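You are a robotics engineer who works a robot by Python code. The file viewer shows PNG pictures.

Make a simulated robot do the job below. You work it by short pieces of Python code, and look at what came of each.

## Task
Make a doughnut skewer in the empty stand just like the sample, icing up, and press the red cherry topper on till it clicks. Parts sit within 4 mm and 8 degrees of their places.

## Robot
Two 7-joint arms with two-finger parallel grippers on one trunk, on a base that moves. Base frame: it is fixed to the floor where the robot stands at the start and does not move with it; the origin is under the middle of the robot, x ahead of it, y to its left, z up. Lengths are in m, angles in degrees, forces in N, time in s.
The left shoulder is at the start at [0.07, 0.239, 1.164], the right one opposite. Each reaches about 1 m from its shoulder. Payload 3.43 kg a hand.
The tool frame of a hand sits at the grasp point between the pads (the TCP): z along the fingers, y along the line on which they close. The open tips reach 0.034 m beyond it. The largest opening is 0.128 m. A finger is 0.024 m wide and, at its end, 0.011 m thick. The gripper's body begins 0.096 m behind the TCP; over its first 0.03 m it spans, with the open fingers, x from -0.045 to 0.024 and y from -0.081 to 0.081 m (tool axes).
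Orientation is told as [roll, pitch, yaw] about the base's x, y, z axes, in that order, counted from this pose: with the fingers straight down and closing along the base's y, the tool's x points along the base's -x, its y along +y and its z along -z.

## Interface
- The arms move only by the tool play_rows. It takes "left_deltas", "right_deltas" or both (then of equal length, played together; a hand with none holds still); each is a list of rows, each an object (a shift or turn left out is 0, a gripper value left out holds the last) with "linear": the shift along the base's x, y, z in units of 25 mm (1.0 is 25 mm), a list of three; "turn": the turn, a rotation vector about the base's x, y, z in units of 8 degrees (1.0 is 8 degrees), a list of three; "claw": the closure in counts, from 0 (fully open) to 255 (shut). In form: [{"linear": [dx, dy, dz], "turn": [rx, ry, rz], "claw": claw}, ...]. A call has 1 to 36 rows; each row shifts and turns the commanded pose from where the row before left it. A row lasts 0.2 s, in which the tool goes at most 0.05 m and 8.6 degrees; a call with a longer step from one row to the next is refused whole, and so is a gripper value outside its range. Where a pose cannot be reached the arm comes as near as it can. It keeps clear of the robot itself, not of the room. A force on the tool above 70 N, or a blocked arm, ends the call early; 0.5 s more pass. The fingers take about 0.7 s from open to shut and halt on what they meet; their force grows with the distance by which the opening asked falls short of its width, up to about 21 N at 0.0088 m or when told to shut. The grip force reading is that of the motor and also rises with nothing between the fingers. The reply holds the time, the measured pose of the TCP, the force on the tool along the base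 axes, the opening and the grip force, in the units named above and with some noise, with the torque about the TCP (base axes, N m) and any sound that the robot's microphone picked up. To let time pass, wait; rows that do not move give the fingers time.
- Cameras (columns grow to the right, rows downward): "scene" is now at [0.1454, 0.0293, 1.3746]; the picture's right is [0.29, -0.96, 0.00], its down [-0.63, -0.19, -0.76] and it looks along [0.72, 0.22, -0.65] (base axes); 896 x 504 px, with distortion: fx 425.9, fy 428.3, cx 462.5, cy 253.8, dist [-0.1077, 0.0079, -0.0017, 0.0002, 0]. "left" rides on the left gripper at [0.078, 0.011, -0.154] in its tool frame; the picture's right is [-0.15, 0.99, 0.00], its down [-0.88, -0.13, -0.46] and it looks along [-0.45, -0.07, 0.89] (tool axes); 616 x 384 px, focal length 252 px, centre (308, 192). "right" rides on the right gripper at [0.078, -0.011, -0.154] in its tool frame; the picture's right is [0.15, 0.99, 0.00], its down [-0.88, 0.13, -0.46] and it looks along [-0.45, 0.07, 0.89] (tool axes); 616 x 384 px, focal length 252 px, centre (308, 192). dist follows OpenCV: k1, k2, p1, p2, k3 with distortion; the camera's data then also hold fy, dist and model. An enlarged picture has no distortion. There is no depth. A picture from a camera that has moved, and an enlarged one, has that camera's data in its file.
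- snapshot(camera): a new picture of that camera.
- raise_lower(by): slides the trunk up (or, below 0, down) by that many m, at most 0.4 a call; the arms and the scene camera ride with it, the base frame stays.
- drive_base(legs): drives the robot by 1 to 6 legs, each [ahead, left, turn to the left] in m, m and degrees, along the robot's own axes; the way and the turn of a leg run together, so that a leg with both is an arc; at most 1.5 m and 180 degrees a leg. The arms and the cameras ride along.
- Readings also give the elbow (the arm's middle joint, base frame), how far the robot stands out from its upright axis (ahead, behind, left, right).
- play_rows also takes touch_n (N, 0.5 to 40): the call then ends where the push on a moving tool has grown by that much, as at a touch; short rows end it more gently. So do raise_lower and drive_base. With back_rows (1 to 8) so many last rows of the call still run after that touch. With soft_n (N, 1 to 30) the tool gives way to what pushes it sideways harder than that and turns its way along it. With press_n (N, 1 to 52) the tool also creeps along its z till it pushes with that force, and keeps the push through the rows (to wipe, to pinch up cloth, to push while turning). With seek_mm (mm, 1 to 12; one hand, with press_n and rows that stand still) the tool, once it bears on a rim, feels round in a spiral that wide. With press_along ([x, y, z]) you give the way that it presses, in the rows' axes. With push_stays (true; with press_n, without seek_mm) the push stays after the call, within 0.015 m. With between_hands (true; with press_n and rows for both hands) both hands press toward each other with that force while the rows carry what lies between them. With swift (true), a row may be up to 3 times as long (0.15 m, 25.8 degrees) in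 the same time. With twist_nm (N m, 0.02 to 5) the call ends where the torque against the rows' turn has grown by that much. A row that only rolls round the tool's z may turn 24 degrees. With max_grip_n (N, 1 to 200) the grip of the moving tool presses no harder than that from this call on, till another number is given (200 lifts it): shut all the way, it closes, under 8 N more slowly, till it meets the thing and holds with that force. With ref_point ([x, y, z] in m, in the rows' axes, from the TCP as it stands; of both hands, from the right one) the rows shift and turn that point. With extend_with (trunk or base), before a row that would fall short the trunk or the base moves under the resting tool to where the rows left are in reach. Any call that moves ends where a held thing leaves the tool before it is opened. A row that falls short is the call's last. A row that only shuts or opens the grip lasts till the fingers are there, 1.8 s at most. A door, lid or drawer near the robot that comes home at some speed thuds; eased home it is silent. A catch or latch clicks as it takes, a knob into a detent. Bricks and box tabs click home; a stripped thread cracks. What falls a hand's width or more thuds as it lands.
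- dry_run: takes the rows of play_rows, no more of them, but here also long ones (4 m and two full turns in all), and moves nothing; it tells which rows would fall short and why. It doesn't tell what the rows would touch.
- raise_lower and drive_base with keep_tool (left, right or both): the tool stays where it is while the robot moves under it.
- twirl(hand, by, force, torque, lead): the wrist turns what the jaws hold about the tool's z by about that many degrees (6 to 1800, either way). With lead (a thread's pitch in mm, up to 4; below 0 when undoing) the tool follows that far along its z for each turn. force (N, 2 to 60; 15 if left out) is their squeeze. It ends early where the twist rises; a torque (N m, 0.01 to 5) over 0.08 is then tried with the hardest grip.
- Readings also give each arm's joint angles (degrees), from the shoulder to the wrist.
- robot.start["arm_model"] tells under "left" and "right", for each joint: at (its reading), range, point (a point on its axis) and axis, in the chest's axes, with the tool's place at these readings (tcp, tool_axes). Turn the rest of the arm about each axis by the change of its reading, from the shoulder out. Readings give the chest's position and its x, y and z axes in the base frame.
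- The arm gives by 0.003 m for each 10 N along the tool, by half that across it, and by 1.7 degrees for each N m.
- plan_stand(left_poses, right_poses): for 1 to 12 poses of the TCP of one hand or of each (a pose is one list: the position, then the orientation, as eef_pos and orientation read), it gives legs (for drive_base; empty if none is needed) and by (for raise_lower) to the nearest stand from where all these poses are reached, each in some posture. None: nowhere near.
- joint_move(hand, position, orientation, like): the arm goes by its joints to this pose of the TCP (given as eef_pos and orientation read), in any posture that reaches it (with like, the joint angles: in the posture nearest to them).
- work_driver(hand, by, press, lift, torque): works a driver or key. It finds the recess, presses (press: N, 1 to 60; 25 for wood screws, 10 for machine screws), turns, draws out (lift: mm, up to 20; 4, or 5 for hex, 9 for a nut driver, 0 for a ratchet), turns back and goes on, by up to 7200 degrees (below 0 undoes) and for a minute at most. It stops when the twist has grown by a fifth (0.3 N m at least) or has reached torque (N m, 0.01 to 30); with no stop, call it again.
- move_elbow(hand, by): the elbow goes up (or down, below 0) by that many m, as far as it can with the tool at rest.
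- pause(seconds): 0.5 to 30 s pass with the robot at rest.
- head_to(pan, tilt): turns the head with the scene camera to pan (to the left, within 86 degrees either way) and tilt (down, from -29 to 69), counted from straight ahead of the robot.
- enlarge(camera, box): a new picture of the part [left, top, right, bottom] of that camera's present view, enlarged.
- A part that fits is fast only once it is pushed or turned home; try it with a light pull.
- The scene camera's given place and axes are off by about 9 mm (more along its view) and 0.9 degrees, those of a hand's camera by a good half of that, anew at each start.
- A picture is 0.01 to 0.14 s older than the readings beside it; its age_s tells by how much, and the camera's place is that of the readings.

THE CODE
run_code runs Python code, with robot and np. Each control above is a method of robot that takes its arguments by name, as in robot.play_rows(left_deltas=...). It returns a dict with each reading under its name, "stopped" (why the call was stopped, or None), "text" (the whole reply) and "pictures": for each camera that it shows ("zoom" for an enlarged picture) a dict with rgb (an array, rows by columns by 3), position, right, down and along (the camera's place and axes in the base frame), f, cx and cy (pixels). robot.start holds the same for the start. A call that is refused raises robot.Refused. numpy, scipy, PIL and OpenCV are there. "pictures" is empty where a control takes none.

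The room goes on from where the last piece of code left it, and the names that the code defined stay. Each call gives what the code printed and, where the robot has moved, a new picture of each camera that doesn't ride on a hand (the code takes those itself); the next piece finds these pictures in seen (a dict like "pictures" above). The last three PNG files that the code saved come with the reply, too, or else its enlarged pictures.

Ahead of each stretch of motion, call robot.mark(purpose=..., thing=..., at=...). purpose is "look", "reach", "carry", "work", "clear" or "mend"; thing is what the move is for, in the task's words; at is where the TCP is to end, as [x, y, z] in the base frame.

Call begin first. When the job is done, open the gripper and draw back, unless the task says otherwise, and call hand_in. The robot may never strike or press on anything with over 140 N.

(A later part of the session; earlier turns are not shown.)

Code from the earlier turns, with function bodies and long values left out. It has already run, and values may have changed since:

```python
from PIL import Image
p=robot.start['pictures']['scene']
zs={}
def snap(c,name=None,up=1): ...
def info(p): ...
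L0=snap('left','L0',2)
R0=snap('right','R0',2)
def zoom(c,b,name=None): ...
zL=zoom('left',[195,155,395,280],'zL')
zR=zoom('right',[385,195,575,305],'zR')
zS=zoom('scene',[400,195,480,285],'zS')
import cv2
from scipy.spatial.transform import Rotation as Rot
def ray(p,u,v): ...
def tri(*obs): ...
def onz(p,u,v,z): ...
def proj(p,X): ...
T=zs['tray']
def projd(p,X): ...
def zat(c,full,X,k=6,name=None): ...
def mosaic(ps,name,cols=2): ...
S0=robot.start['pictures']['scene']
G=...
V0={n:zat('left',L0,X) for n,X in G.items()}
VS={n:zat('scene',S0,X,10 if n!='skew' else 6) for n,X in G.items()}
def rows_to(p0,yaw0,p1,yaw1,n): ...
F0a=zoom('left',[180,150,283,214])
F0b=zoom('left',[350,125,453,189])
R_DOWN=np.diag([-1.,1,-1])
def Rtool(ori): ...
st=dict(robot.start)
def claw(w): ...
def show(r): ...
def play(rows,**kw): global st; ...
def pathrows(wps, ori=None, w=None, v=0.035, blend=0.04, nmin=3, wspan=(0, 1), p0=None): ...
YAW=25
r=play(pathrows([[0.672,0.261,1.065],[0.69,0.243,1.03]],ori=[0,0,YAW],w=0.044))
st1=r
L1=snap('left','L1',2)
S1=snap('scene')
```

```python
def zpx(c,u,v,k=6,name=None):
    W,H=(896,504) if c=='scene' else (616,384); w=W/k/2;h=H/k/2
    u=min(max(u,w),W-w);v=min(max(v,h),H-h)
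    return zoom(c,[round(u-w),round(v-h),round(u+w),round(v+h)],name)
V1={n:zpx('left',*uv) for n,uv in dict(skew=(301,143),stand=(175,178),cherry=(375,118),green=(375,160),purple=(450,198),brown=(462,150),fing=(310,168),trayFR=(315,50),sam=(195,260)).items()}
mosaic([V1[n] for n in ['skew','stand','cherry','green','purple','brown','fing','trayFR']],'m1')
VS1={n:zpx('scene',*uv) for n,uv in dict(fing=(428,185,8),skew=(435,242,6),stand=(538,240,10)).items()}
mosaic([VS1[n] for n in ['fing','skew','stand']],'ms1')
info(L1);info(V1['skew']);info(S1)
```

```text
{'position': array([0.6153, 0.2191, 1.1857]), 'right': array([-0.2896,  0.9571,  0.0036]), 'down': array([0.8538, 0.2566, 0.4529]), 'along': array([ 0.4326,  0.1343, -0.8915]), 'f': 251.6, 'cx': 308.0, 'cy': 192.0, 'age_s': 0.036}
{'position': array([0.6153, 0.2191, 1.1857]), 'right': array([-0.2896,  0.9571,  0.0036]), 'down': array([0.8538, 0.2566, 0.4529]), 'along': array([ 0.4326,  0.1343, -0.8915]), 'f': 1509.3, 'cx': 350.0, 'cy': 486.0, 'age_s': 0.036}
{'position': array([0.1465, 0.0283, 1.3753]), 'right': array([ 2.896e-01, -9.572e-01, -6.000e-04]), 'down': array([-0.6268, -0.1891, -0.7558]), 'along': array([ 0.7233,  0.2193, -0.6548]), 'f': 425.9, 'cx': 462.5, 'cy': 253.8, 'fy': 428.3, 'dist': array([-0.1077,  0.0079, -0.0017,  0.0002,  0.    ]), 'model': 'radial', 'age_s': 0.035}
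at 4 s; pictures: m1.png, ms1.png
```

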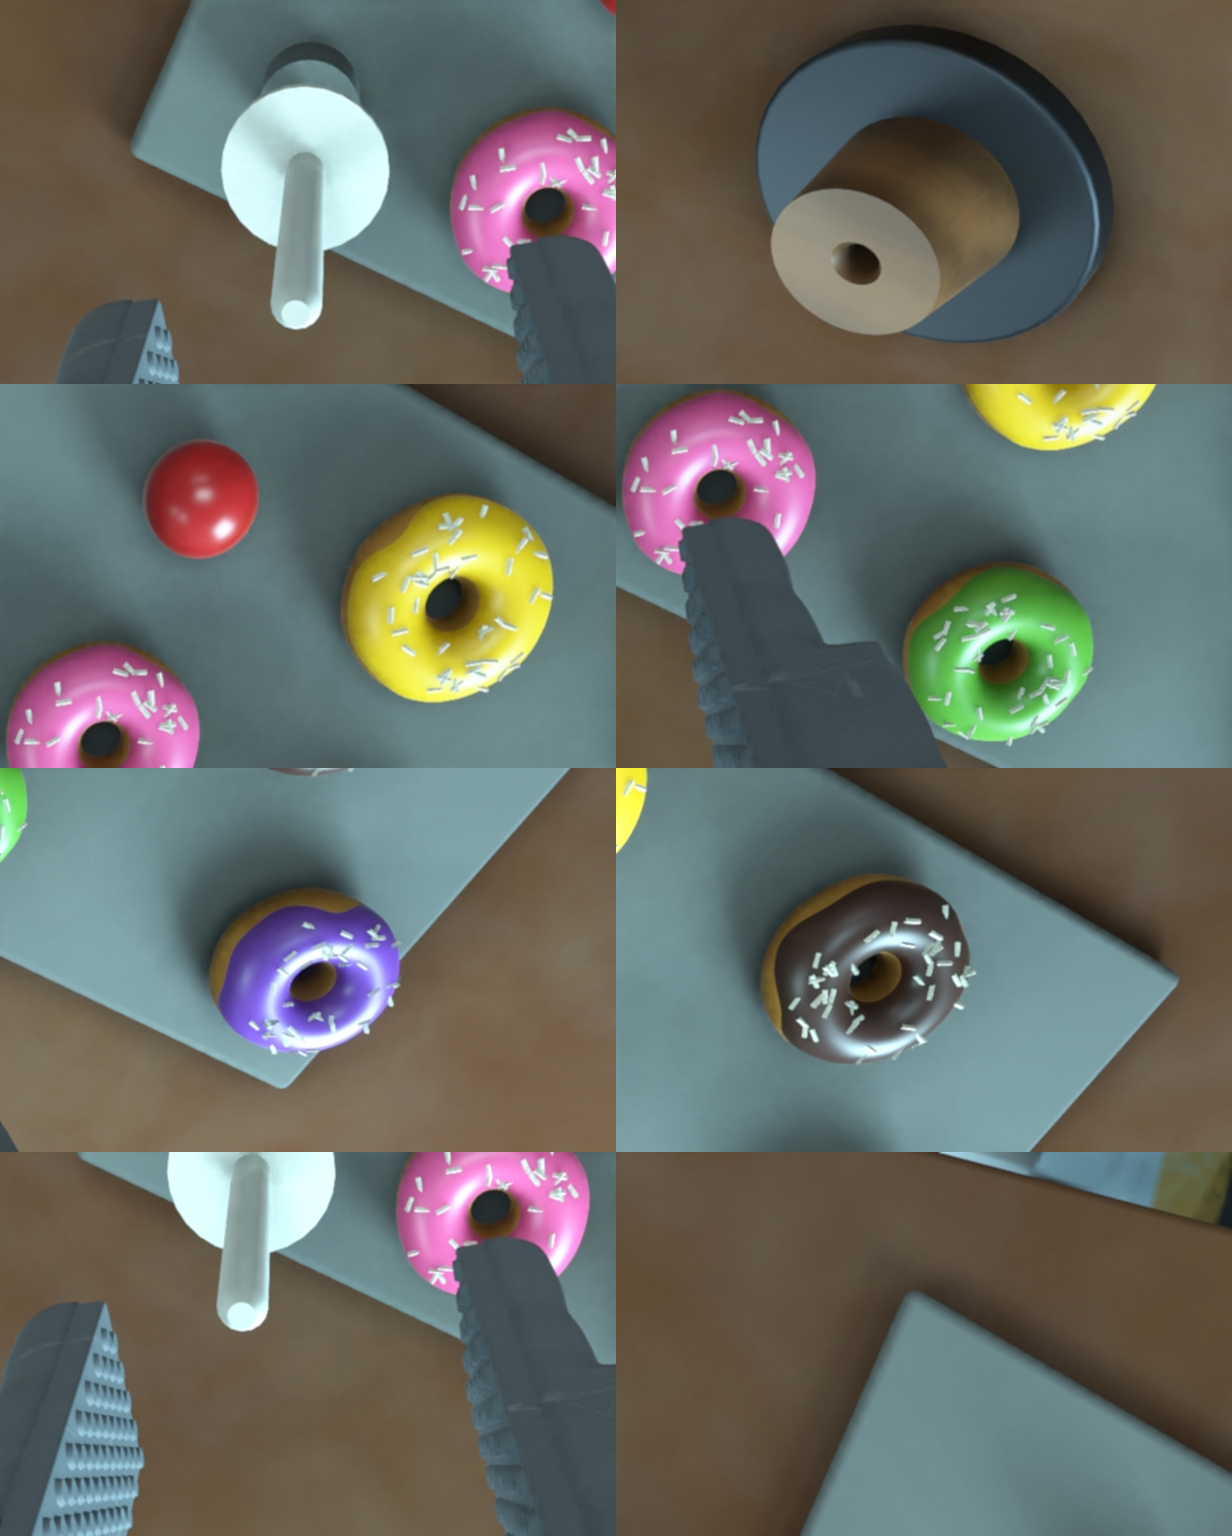

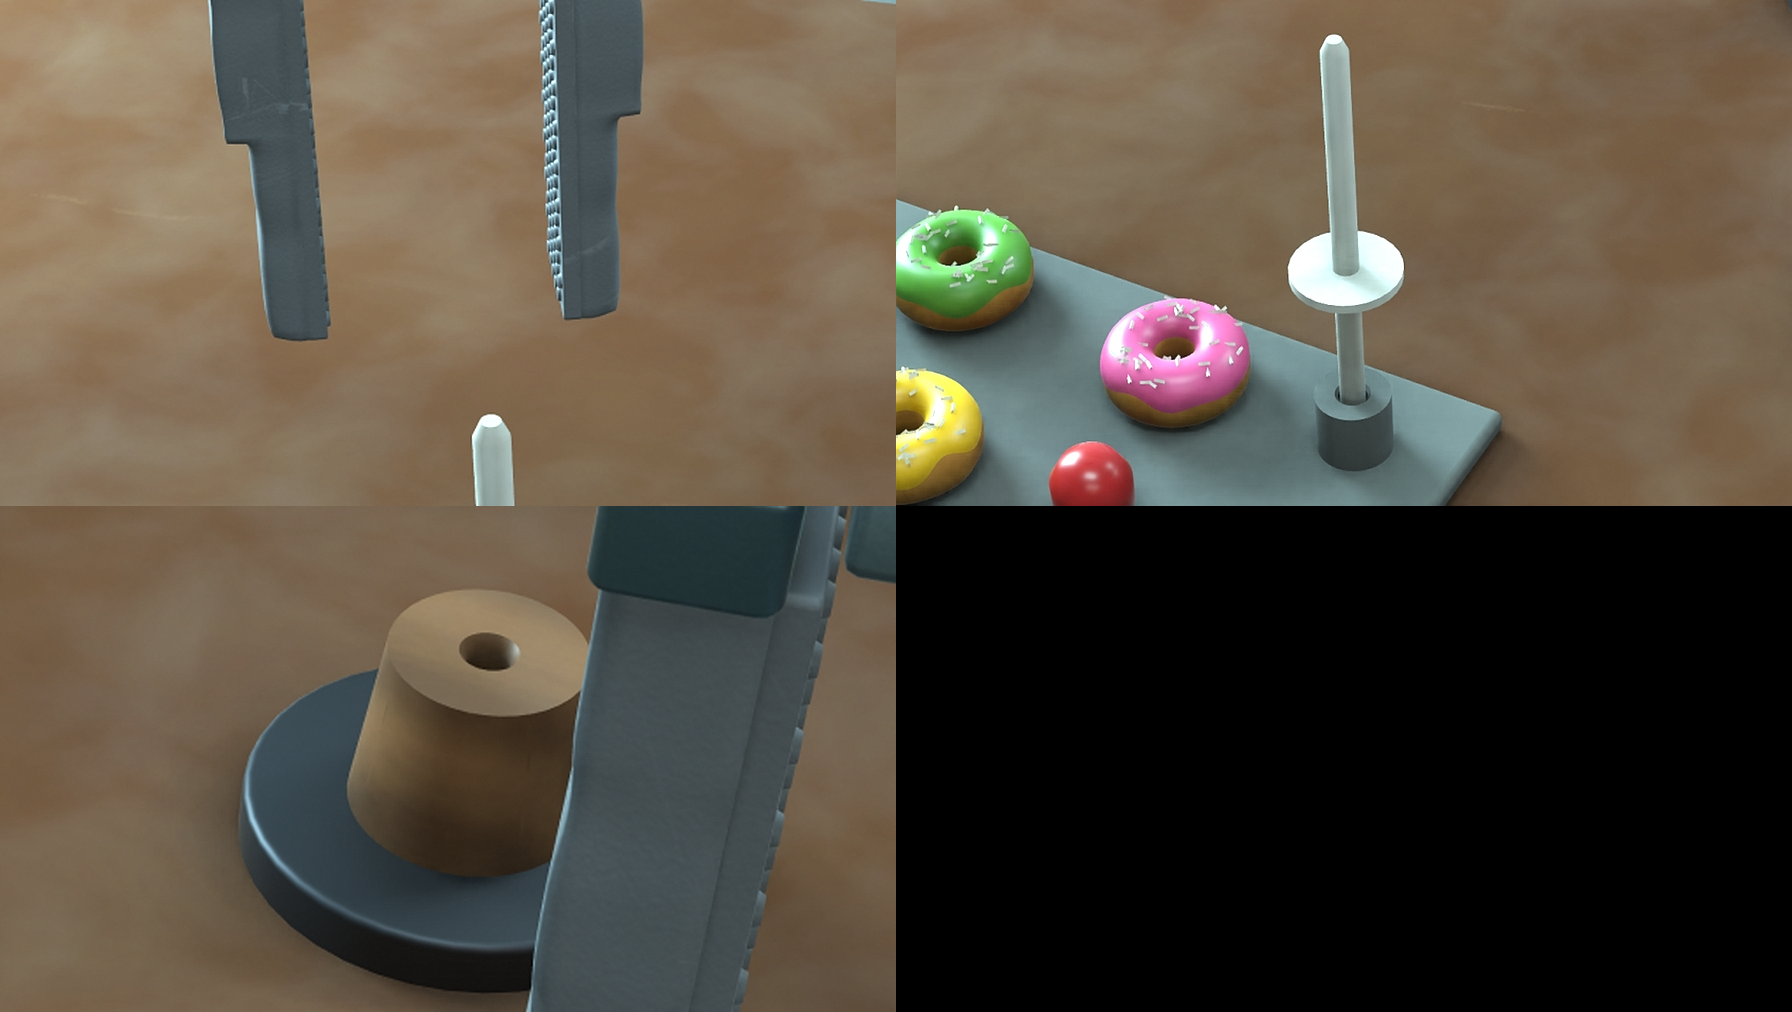

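```python
from scipy.optimize import least_squares
ST={0:robot.start,1:st1}
OBS=[] # cam, station, pic, name, u, v, sigma px
def ob(cam,s,pic,sig=1.5,**pts):
    for n,(u,v) in pts.items(): OBS.append((cam,s,pic,n,u,v,sig))
ob('left',0,V0['purple'],purple=(307.5,194)); ob('left',0,V0['purple'],3,tBL=(373,260))
ob('left',0,V0['green'],green=(309.5,188.5)); ob('left',0,V0['pink'],pink=(309,187.5))
ob('left',0,V0['cherry'],cherry=(305,196),yellow=(495.5,182.5))
ob('left',0,V0['skew'],tip=(239,335),disc=(324,156))
ob('left',0,V0['brown'],brown=(306.5,192.5)); ob('left',0,V0['brown'],3,tFL=(559,89))
ob('left',0,F0a,2,f_nm=(262,113)); ob('left',0,F0a,4,f_fm=(313,270),tFR=(205,104))
ob('left',0,F0b,2,f_np=(239,112)); ob('left',0,F0b,4,f_fp=(241,283))
ob('left',1,V1['skew'],tip=(295,314),disc=(305,169)); ob('left',1,V1['skew'],3,tBR=(132,153))
ob('left',1,V1['stand'],hole=(240,263))
ob('left',1,V1['cherry'],cherry=(201,115),yellow=(447,214))
ob('left',1,V1['green'],green=(382.5,268)); ob('left',1,V1['green'],3,pink=(103,99.5))
ob('left',1,V1['purple'],purple=(305,202.5)); ob('left',1,V1['purple'],3,tBL=(285,320))
ob('left',1,V1['brown'],brown=(249.5,200)); ob('left',1,V1['brown'],3,tFL=(563,212))
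ob('left',1,V1['fing'],2,f_nm=(104,150),f_np=(457,94)); ob('left',1,V1['trayFR'],3,tFR=(296,137))
ob('scene',0,VS['purple'],2.5,purple=(448.5,261.5)); ob('scene',0,VS['green'],2.5,green=(451,279)); ob('scene',0,VS['pink'],2.5,pink=(448,274))
ob('scene',0,VS['cherry'],2.5,cherry=(445,266),yellow=(132.5,179))
ob('scene',0,T,3,tFL=(94,243),tFR=(667,479))
ob('scene',1,VS1['fing'],2,f_np=(327,338),f_nm=(564,319),tip=(491,421))
ob('scene',1,VS1['skew'],2,disc=(450,267)); ob('scene',1,VS1['skew'],4,tBR=(604,412))
ob('scene',1,VS1['stand'],2,hole=(489,145))
PT={n:np.array(x,float) for n,x in G.items() if n!='skew'}
PT.update(tip=[.69,.243,.97],disc=[.69,.243,.89],hole=[.79,.04,.86],tFL=[.64,.55,.82],tFR=[.58,.23,.82],tBR=[.72,.2,.82],tBL=[.75,.53,.82])
def fix(pic,e,se=None):
    Rc=np.stack([pic['right'],pic['down'],pic['along']],1); U,_,Vt=np.linalg.svd(Rc); Rc=U@Vt
    pos=pic['position']+Rc@e[:3]; Rn=Rc@Rot.from_rotvec(e[3:6]).as_matrix()
    if se is not None: pos=pos+se[:3]; Rn=Rot.from_rotvec(se[3:]).as_matrix()@Rn
    q=dict(pic); q.update(position=pos,right=Rn[:,0],down=Rn[:,1],along=Rn[:,2],f=pic['f']*(1+e[6]))
    return q
CAL={}
def ba(verbose=True):
    names=sorted({o[3] for o in OBS if not o[3].startswith('f_')}); sts=sorted({(o[0],o[1]) for o in OBS})
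    def unpack(x):
        E=dict(left=x[:7],scene=x[7:14]); fg=x[14:17]; k=17
        SE={s:x[k+6*i:k+6*i+6] for i,s in enumerate(sts)}; k+=6*len(sts)
        return E,fg,SE,{n:x[k+3*i:k+3*i+3] for i,n in enumerate(names)}
    def res(x):
        E,fg,SE,P=unpack(x); out=[]
        for cam,s,pic,n,u,v,sig in OBS:
            if n.startswith('f_'):
                t=np.array([fg[0]*(1 if n[2]=='n' else -1),(ST[s]['left_width']/2+fg[1])*(1 if n[3]=='p' else -1),fg[2]])
                X=ST[s]['left_eef_pos']+Rtool(ST[s]['left_orientation'])@t
            elif n.startswith('h_'): X=ST[s]['left_eef_pos']+Rtool(ST[s]['left_orientation'])@P[n]
            else: X=P[n]
            out+=list((proj(fix(pic,E[cam],SE[(cam,s)]),X)-[u,v])/sig)
        out+=list(E['left']/[.003,.003,.004,.006,.006,.006,.005])+list(E['scene']/[.005,.005,.009,.01,.01,.01,.005])
        out+=list((fg-[.012,0,.034])/[.001,.001,.0007])
        for s in sts: out+=list(SE[s]/([.0003]*3+[.001]*3))
        zt=[P[n][2] for n in('tFL','tFR','tBR','tBL')]; out+=list((zt-np.mean(zt))/.001)
        zt=[P[n][2] for n in('purple','green','pink','yellow','brown')]; out+=list((zt-np.mean(zt))/.0005)
        return np.array(out)
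    x0=np.r_[np.zeros(14),.012,0,.034,np.zeros(6*len(sts)),np.concatenate([PT[n] for n in names])]
    s=least_squares(res,x0,x_scale=.001); E,fg,SE,P=unpack(s.x)
    sd=unpack(np.sqrt(np.diag(np.linalg.inv(s.jac.T@s.jac))))
    CAL.update(E=E,SE=SE,fg=fg); PT.update(P)
    np.set_printoptions(suppress=True,precision=4)
    print('cost',2*s.cost,len(s.fun)-len(s.x)); print(E,fg)
    for n in names: print(n,P[n],(sd[3][n]*1000).round(1))
    if verbose:
        for i,o in enumerate(OBS):
            rr=s.fun[2*i:2*i+2]
            if np.abs(rr).max()>1.5: print('  res',o[0],o[1],o[3],(rr*o[6]).round(1))
        print({k:(v*1000).round(1) for k,v in SE.items()})
ba()
```

```text
cost 27.252922051044546 56
{'left': array([ 0.0008, -0.0003,  0.0024, -0.0014, -0.003 ,  0.0109, -0.0004]), 'scene': array([ 0.003 , -0.0054,  0.0172, -0.0149,  0.0074,  0.0016,  0.005 ])} [0.0118 0.0009 0.0339]
brown [0.6671 0.4644 0.819 ] [1.  0.8 1.4]
cherry [0.6446 0.3018 0.8198] [0.9 0.6 1.3]
disc [0.696  0.2362 0.8812] [0.7 0.5 1.3]
green [0.7262 0.3846 0.8191] [0.9 0.7 1.4]
hole [0.8331 0.0641 0.8505] [1.5 1.2 2.2]
pink [0.7042 0.299  0.8193] [0.9 0.7 1.4]
purple [0.7424 0.504  0.8192] [1.  1.  1.4]
tBL [0.7838 0.5286 0.807 ] [1.4 1.4 1.8]
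tBR [0.724  0.1972 0.8071] [1.2 0.9 1.8]
tFL [0.6487 0.5532 0.8068] [1.3 1.3 1.7]
tFR [0.5877 0.2212 0.8069] [1.1 0.8 1.7]
tip [0.6966 0.2363 0.9628] [0.5 0.3 1. ]
yellow [0.6496 0.3665 0.8191] [0.9 0.6 1.3]
{('left', 0): array([ 0.3, -0.2, -0. , -0.6,  0. , -0.2]), ('left', 1): array([-0.4,  0.1,  0. ,  0.6,  0.2, -0.1]), ('scene', 0): array([ 0. ,  0. ,  0. , -0.1, -0.1,  0. ]), ('scene', 1): array([-0. , -0. , -0. ,  0. ,  0.2, -0.1])}
at 4 s; pictures: none, as the robot has not moved
```

```python
robot.mark(purpose='reach',thing='skewer',at=[0.6964,0.2363,0.945])
r=play(pathrows([[0.6964,0.2363,1.005],[0.6964,0.2363,0.945]],ori=[0,0,YAW],w=0.03,v=0.02))
ST[2]=r
L2=snap('left','L2',2)
V2={n:zat('left',L2,PT[n]) for n in ['tip','disc','cherry','hole','yellow','purple']}
mosaic(list(V2.values()),'m2')
zpx('scene',435,232,5,'s2')
print(robot.snapshot(camera='left').keys())
```

```text
stopped: None | t 5.4 pos [0.6973, 0.2362, 0.9448] ori [-0.2, -0.1, 24.7] F [0.1, 0.6, 0.5] T [-0.03, -0.03, -0.01] w 0.0309 gf 0.1 chest [0.0053, 0.0012, 1.1655]
   > left joints allow a turn about the tool's z of: [60.0, -280.0]
dict_keys(['stopped', 'text', 'taken', 'pictures'])
at 5 s; pictures: scene, L2.png, m2.png, s2.png
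```

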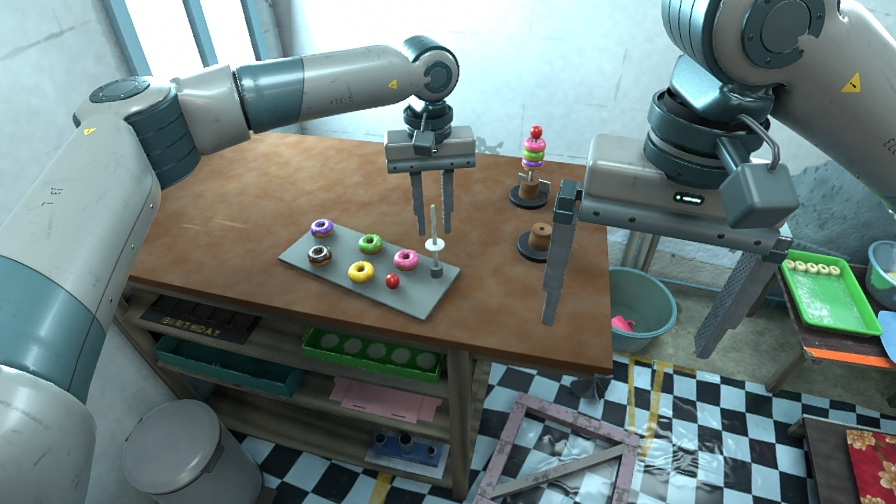

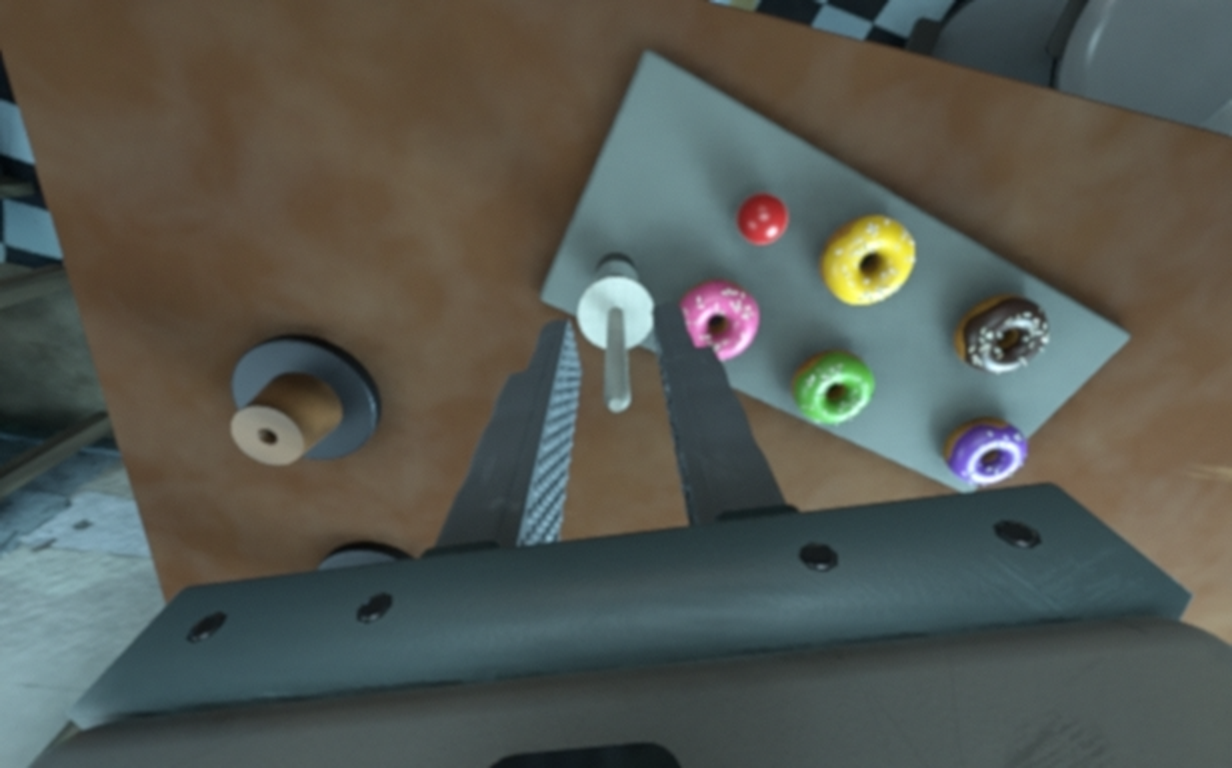

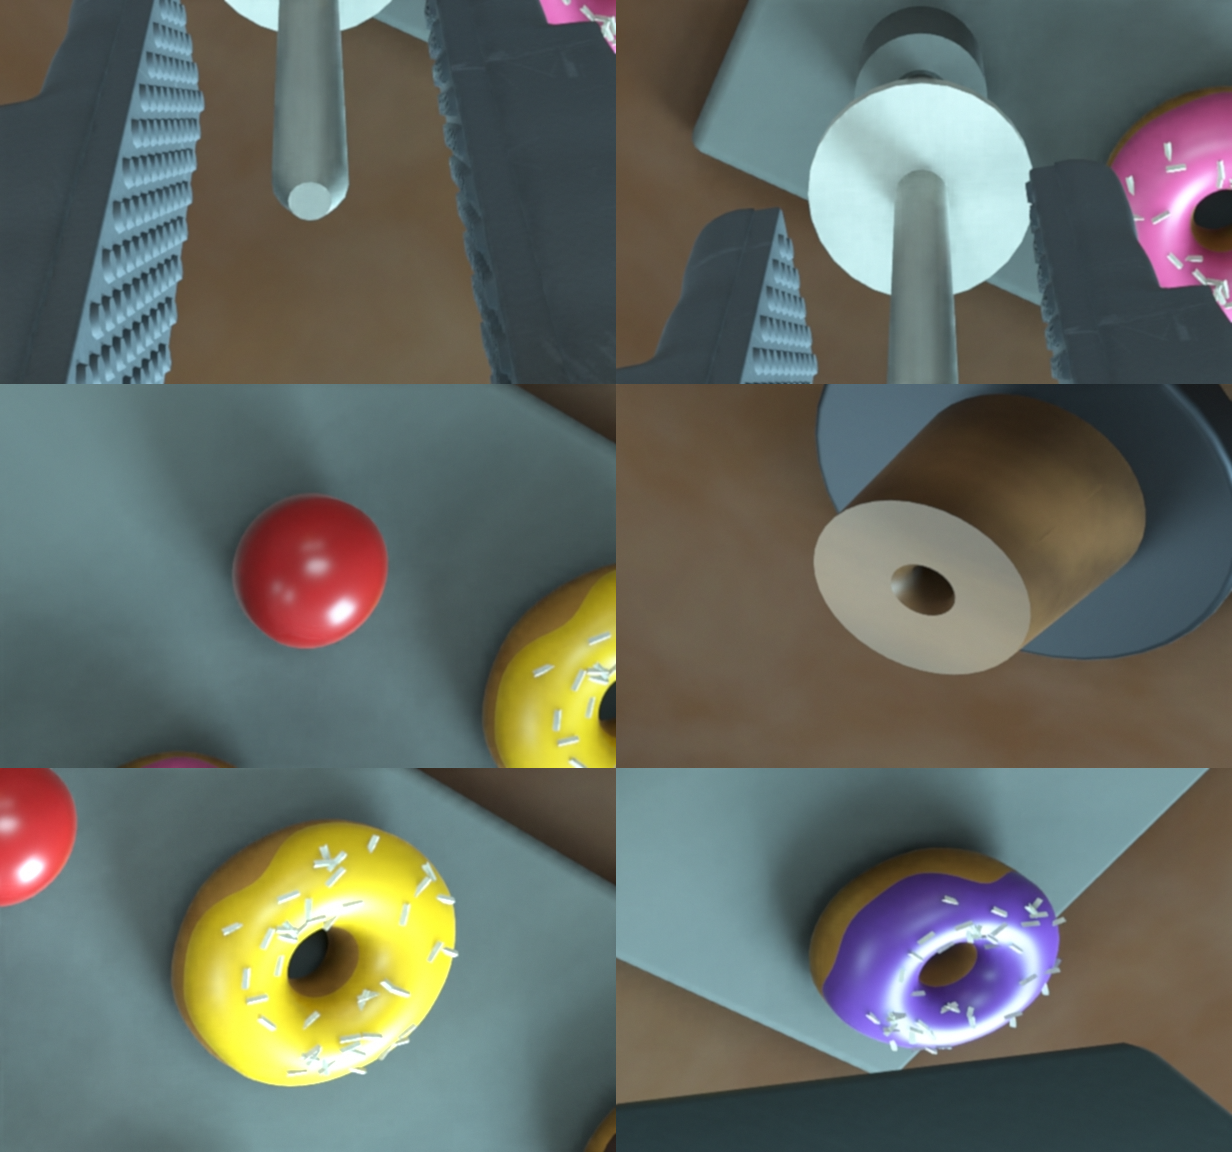

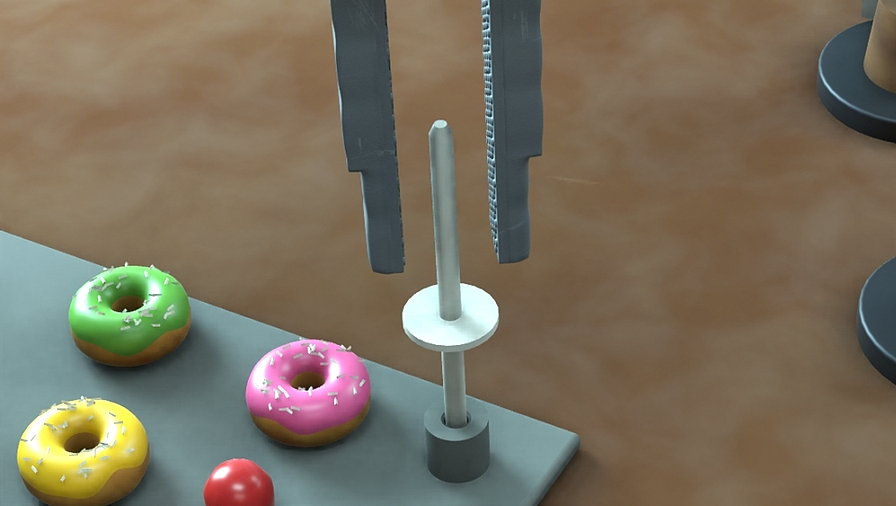

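```python
ob('left',2,V2['tip'],tip=(309,201)); ob('left',2,V2['disc'],disc=(304.5,189)); ob('left',2,V2['disc'],2,f_nm=(164,208),f_np=(414,168)); ob('left',2,V2['disc'],3,tBR=(79,144))
ob('left',2,V2['cherry'],cherry=(310,186)); ob('left',2,V2['hole'],hole=(307,205)); ob('left',2,V2['yellow'],2,yellow=(314,185.5)); ob('left',2,V2['purple'],2.5,purple=(319,180.5))
ba()
robot.mark(purpose='reach',thing='skewer',at=[0.6964,0.2363,0.945])
r=play([dict(claw=255)])
ST[3]=r
L3=snap('left')
V3={n:zat('left',L3,PT[n]) for n in ['tip','disc']}
mosaic(list(V3.values()),'m3')
zpx('scene',435,232,5,'s3');
```

```text
cost 31.287406560034878 74
{'left': array([ 0.0006, -0.0008,  0.0024, -0.0036, -0.0028,  0.0113,  0.0006]), 'scene': array([ 0.0027, -0.0049,  0.0184, -0.0138,  0.0076,  0.0017,  0.0052])} [0.0118 0.0009 0.0339]
brown [0.6678 0.4644 0.8193] [0.7 0.7 1.2]
cherry [0.6453 0.3019 0.82  ] [0.5 0.4 1.2]
disc [0.6963 0.2362 0.8813] [0.5 0.3 1.2]
green [0.7268 0.3846 0.8193] [0.7 0.6 1.2]
hole [0.8333 0.0644 0.8508] [1.3 0.9 1.9]
pink [0.7047 0.2991 0.8196] [0.7 0.5 1.2]
purple [0.7431 0.504  0.8195] [0.7 0.9 1.2]
tBL [0.7845 0.5286 0.8073] [1.3 1.3 1.7]
tBR [0.7243 0.1974 0.8073] [0.8 0.6 1.7]
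tFL [0.6495 0.5531 0.807 ] [1.  1.3 1.6]
tFR [0.5884 0.2215 0.8071] [0.8 0.7 1.6]
tip [0.6968 0.2364 0.9631] [0.4 0.2 1. ]
yellow [0.6503 0.3666 0.8193] [0.6 0.5 1.2]
{('left', 0): array([ 0.3, -0.2,  0. , -0.4,  0.1, -0.2]), ('left', 1): array([-0.3,  0.2, -0. ,  0.7,  0.1, -0.3]), ('left', 2): array([ 0. , -0.2, -0. , -0.2, -0. ,  0.1]), ('scene', 0): array([ 0. ,  0. ,  0. , -0.1, -0.1,  0. ]), ('scene', 1): array([-0. , -0. , -0. , -0. ,  0.3, -0.1])}
stopped: None | t 6.2 pos [0.6971, 0.2369, 0.9461] ori [-0.2, -0.5, 24.6] F [-0.8, 0.0, -0.5] T [-0.01, -0.01, -0.02] w 0.0072 gf 20.9 chest [0.0053, 0.0012, 1.1655]
   > left joints allow a turn about the tool's z of: [60.0, -280.0]
at 6 s; pictures: scene, m3.png, s3.png
```

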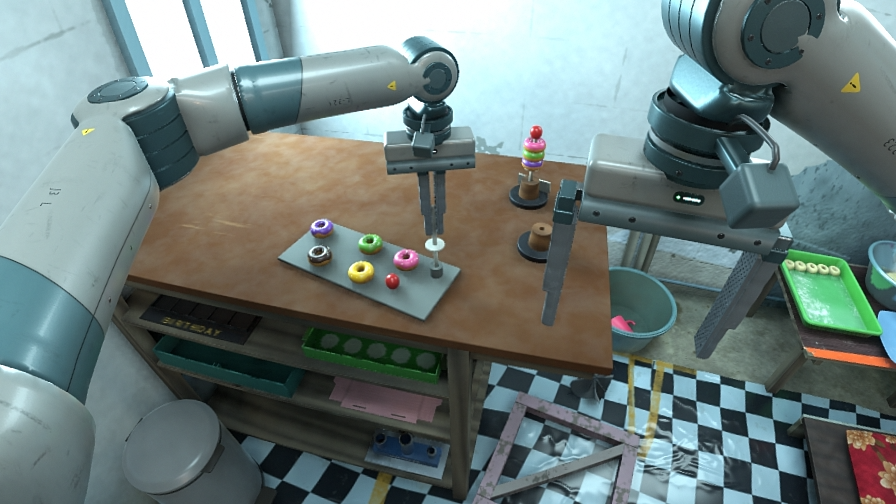

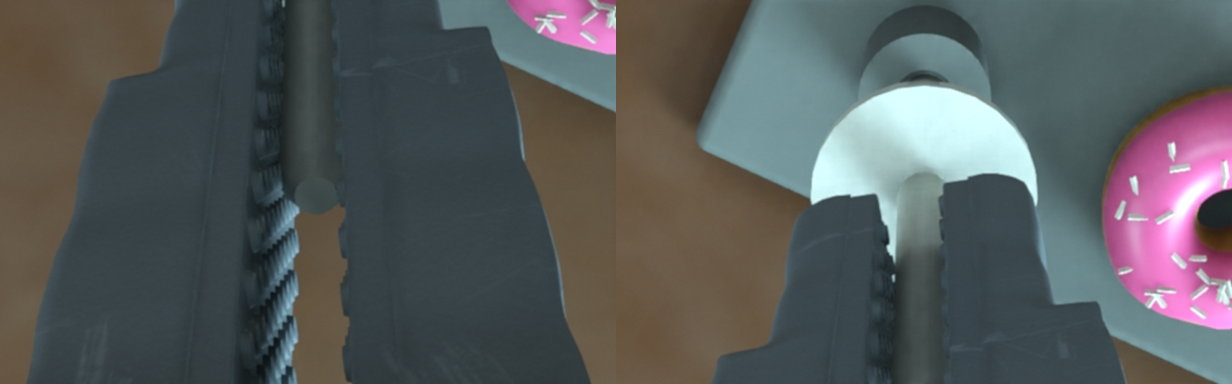

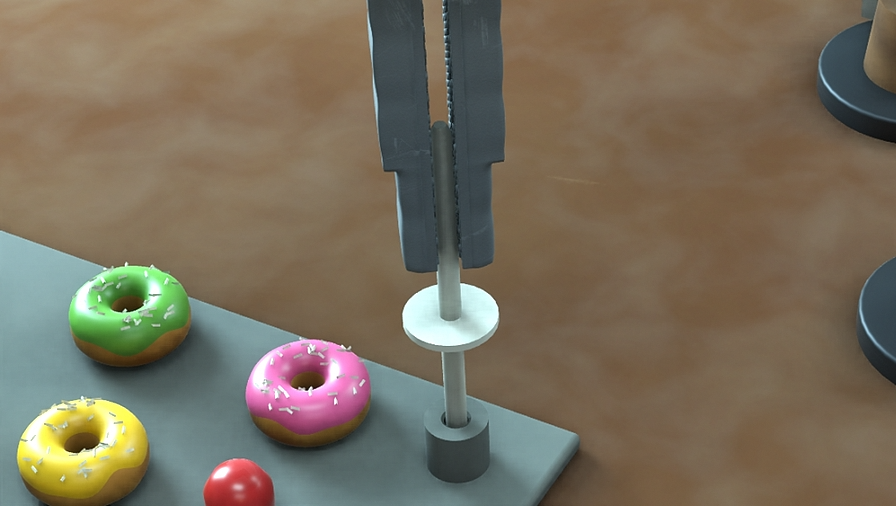

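```python
p=np.array(st['left_eef_pos'])
robot.mark(purpose='carry',thing='skewer',at=[0.8335,0.0645,0.948])
r=play(pathrows([[p[0],p[1],1.025],[0.8337,0.0647,1.025],[0.8337,0.0647,0.998]],v=0.028,blend=0.035))
ST[4]=r
L4=snap('left','L4',2); S4=snap('scene')
V4={n:zat('left',L4,X) for n,X in dict(hole=PT['hole']+[0,0,.015],pink=PT['pink'],cherry=PT['cherry'],green=PT['green']).items()}
mosaic(list(V4.values()),'m4')
VS4=zat('scene',S4,PT['hole']+[-.01,0,.03],7,'s4');
```

```text
stopped: None | t 9.7 pos [0.8216, 0.0803, 1.022] ori [-0.2, -0.3, 24.6] F [0.8, 0.1, 0.6] T [0.01, -0.01, -0.01] w 0.0072 gf 20.9 chest [0.0058, 0.0011, 1.1643]
   > left hand out of reach, approached as far as the arm can: row 12 (row 12: the arm is stretched; short by 0.022 m and 0.0 degrees)
   > left joints allow a turn about the tool's z of: [40.0, -310.0]
at 10 s; pictures: scene, L4.png, m4.png, s4.png
```

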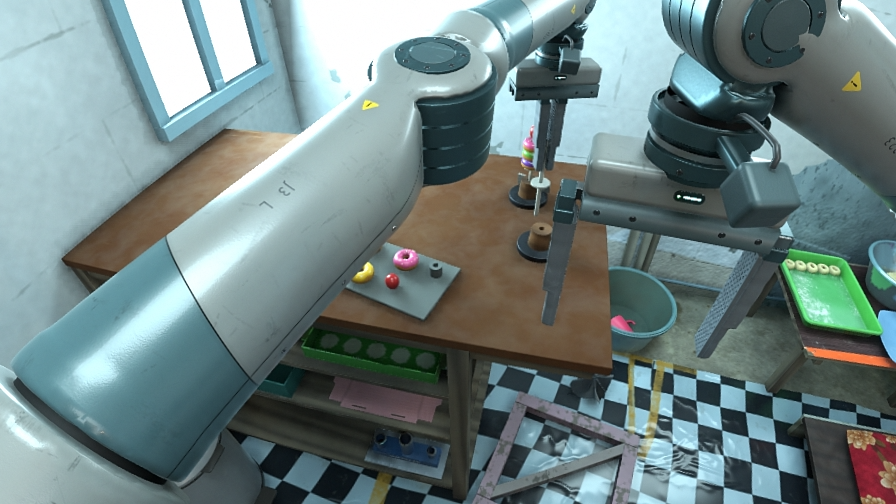

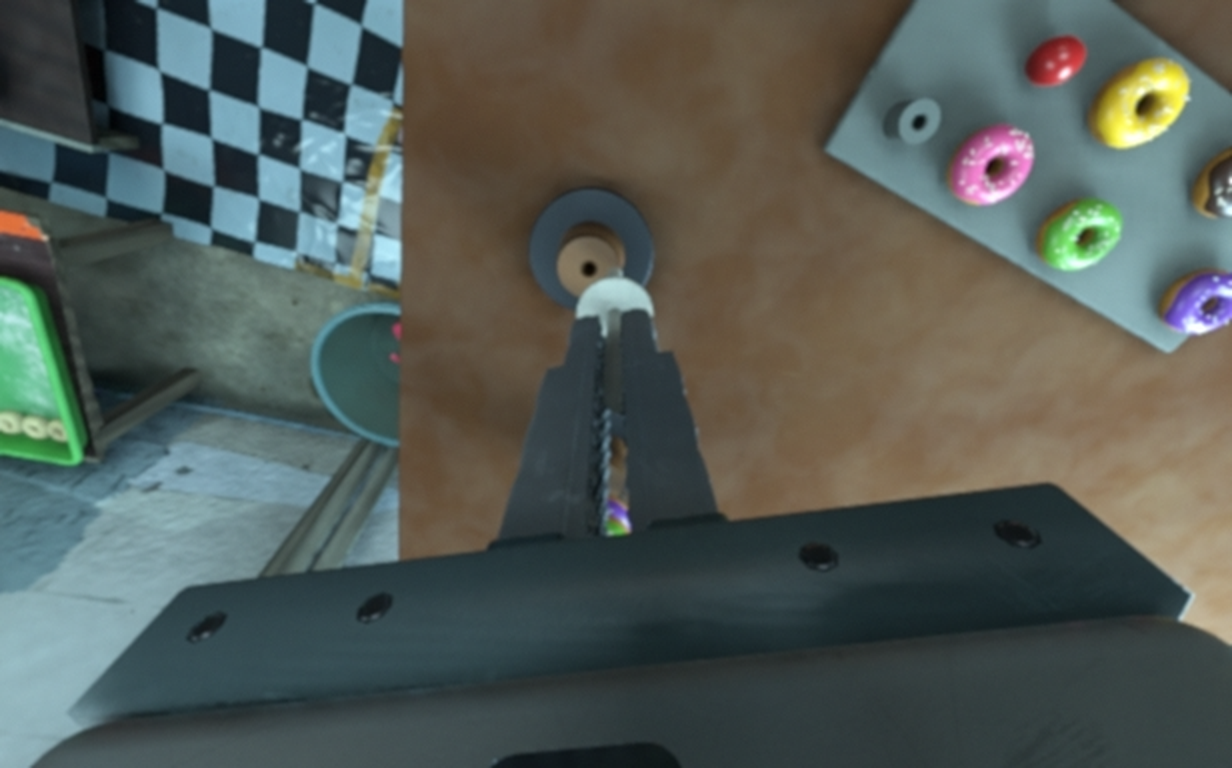

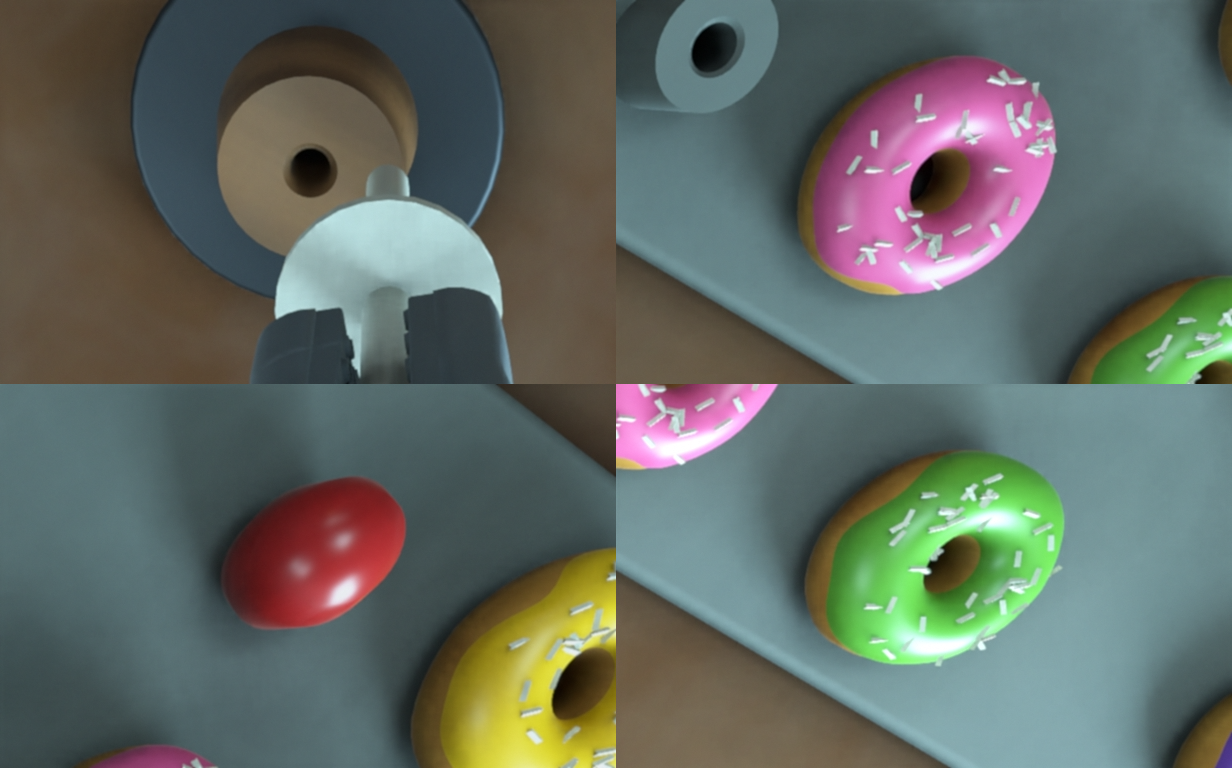

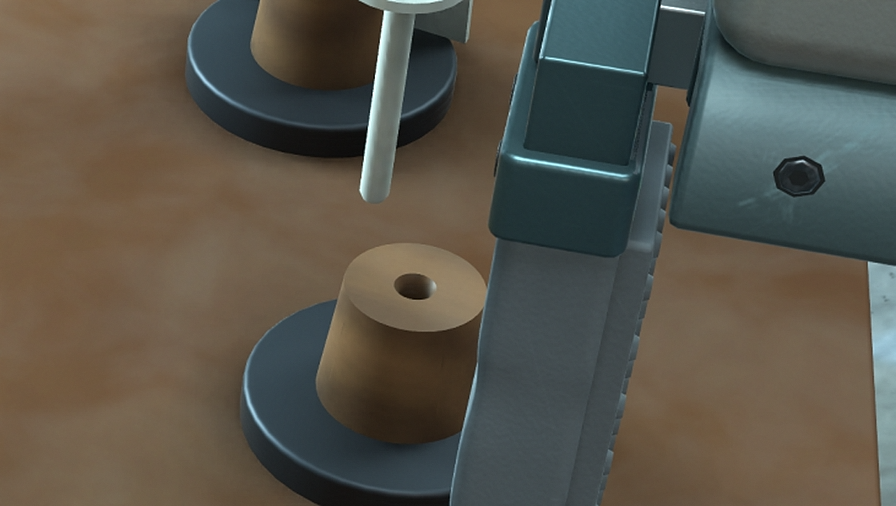

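```python
print(st['left_joint angles'],st['stands out'],st['robot x, y, heading'])
print(robot.plan_stand(left_poses=[[.834,.064,1.05,0,0,25],[.834,.064,.91,0,0,25],[.743,.504,.845,0,0,25],[.645,.302,.845,0,0,25]])['text'])
Sf=fix(S0,CAL['E']['scene']); Sf['fy']=S0['fy']*(1+CAL['E']['scene'][6])
L0f=fix(L0,CAL['E']['left'])
print('frame near right',tri((R0,500/2,170/2),(L0f,310/2,205/2)))
print('frame near left',tri((R0,677/2,222/2),(L0f,490/2,202/2)))
print('frame far right',tri((R0,470/2,338/2),(Sf,641,436)))
print('base front corners',tri((R0,718/2,84/2),(L0f,432/2,72/2)),tri((R0,590/2,66/2),(L0f,298/2,84/2)))
print('table edge',onz(Sf,612,369,.80),onz(Sf,64,260,.80))
print('leg foot',onz(R0,690/2,238/2,0))
print('bin',onz(R0,940/2,180/2,0))
```

```text
[98.0, -7.4, -95.0, 10.4, -82.7, 96.1, -137.4] [0.871, 0.299, 0.306, 0.421] [-0.0013, 0.001, 0.1]
legs: [[0.15, 0.0, 0.0], [0.0, 0.0, -15.0]]
by: 0.0
frame near right (array([ 0.484 , -0.3003,  0.0317]), [np.float64(1.9), np.float64(1.9)])
frame near left (array([0.5426, 0.1145, 0.0088]), [np.float64(5.5), np.float64(5.5)])
frame far right (array([ 0.839 , -0.3249,  0.1628]), [np.float64(1.9), np.float64(1.9)])
base front corners (array([0.279 , 0.1146, 0.1844]), [np.float64(14.7), np.float64(14.7)]) (array([ 0.2772, -0.1148,  0.2312]), [np.float64(2.5), np.float64(2.5)])
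table edge [ 0.5826 -0.0897  0.8   ] [0.5028 1.0331 0.8   ]
leg foot [0.5703 0.155  0.    ]
bin [0.3583 0.6961 0.    ]
at 10 s; pictures: scene
```

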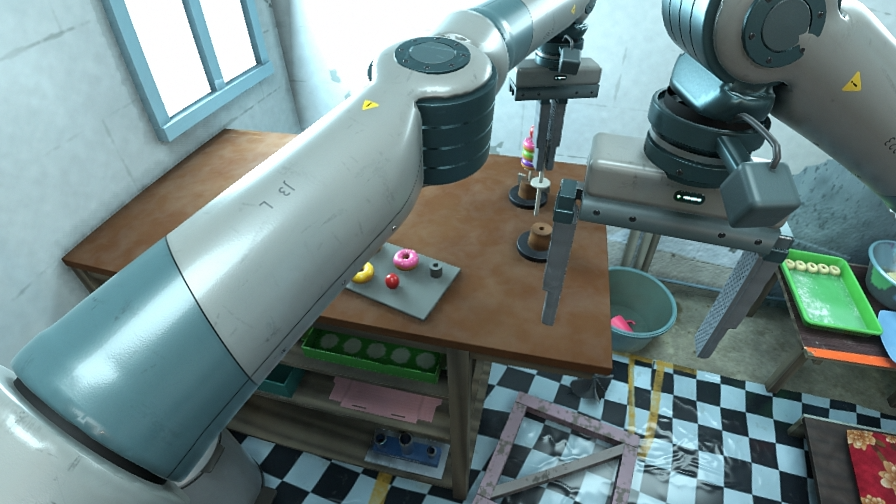

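```python
ob('left',4,V4['hole'],hole=(310.5,171)); ob('left',4,V4['hole'],2,f_nm=(342,307),f_np=(410,297))
ob('left',4,V4['pink'],3,pink=(311,175)); ob('left',4,V4['cherry'],3,cherry=(314,169)); ob('left',4,V4['green'],3,green=(319,173.5))
ob('scene',4,VS4,2,hole=(415,286))
ba()
robot.mark(purpose='carry',thing='skewer',at=[0.8335,0.0645,0.948])
r=robot.drive_base(legs=[[0.10,0,-8]],keep_tool='left'); st=r; show(r); print(r['robot x, y, heading'],r['left_joint angles'])
ST[5]=r
L5=snap('left','L5',2); S5=snap('scene')
V5={n:zat('left',L5,X) for n,X in dict(hole=PT['hole']+[0,0,.015],pink=PT['pink'],cherry=PT['cherry'],green=PT['green']).items()}
mosaic(list(V5.values()),'m5')
VS5=zat('scene',S5,PT['hole']+[-.01,0,.06],5,'s5');
```

```text
cost 36.375074240700265 88
{'left': array([ 0.0007, -0.0006,  0.0025, -0.0028, -0.0027,  0.0094,  0.0004]), 'scene': array([ 0.004 , -0.0048,  0.0191, -0.0134,  0.0057, -0.0004,  0.0056])} [0.0118 0.0009 0.0339]
brown [0.6674 0.4643 0.819 ] [0.6 0.6 1.2]
cherry [0.6452 0.3018 0.8199] [0.5 0.4 1.1]
disc [0.6963 0.2362 0.8814] [0.5 0.3 1.2]
green [0.7266 0.3847 0.8191] [0.6 0.5 1.1]
hole [0.8332 0.0652 0.8515] [0.6 0.4 1.2]
pink [0.7048 0.2992 0.8193] [0.6 0.5 1.1]
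purple [0.7426 0.504  0.8192] [0.7 0.7 1.2]
tBL [0.7839 0.5286 0.8072] [1.2 1.2 1.6]
tBR [0.7244 0.1974 0.8073] [0.8 0.6 1.6]
tFL [0.6489 0.5529 0.8069] [0.9 1.1 1.5]
tFR [0.5885 0.2212 0.8071] [0.7 0.7 1.5]
tip [0.6969 0.2365 0.963 ] [0.4 0.2 1. ]
yellow [0.6501 0.3665 0.8191] [0.5 0.4 1.1]
  res left 1 f_nm [-0.1 -3.6]
{('left', 0): array([ 0.2, -0.2,  0. , -0.6,  0.2, -0.6]), ('left', 1): array([-0.3,  0.1, -0. ,  0.9, -0.1, -0.2]), ('left', 2): array([ 0. , -0.2, -0. , -0.4, -0.2,  0.3]), ('left', 4): array([-0. ,  0.2,  0.1,  0.2,  0.3,  0.3]), ('scene', 0): array([ 0. ,  0. ,  0. , -0.1, -0. , -0. ]), ('scene', 1): array([ 0. , -0. , -0. , -0. ,  0.1, -0.1]), ('scene', 4): array([-0. ,  0. , -0. ,  0. ,  0. ,  0.1])}
stopped: None | t 13.0 pos [0.8172, 0.0814, 1.0236] ori [-0.4, -0.1, 24.7] F [-0.2, -0.1, 0.7] T [-0.01, -0.04, 0.03] w 0.0072 gf 20.8 chest [0.1028, -0.0068, 1.163]
[0.1021, -0.0084, -7.9] [99.8, 29.8, -91.4, 79.7, -82.7, 94.4, -97.0]
at 13 s; pictures: scene, L5.png, m5.png, s5.png
```

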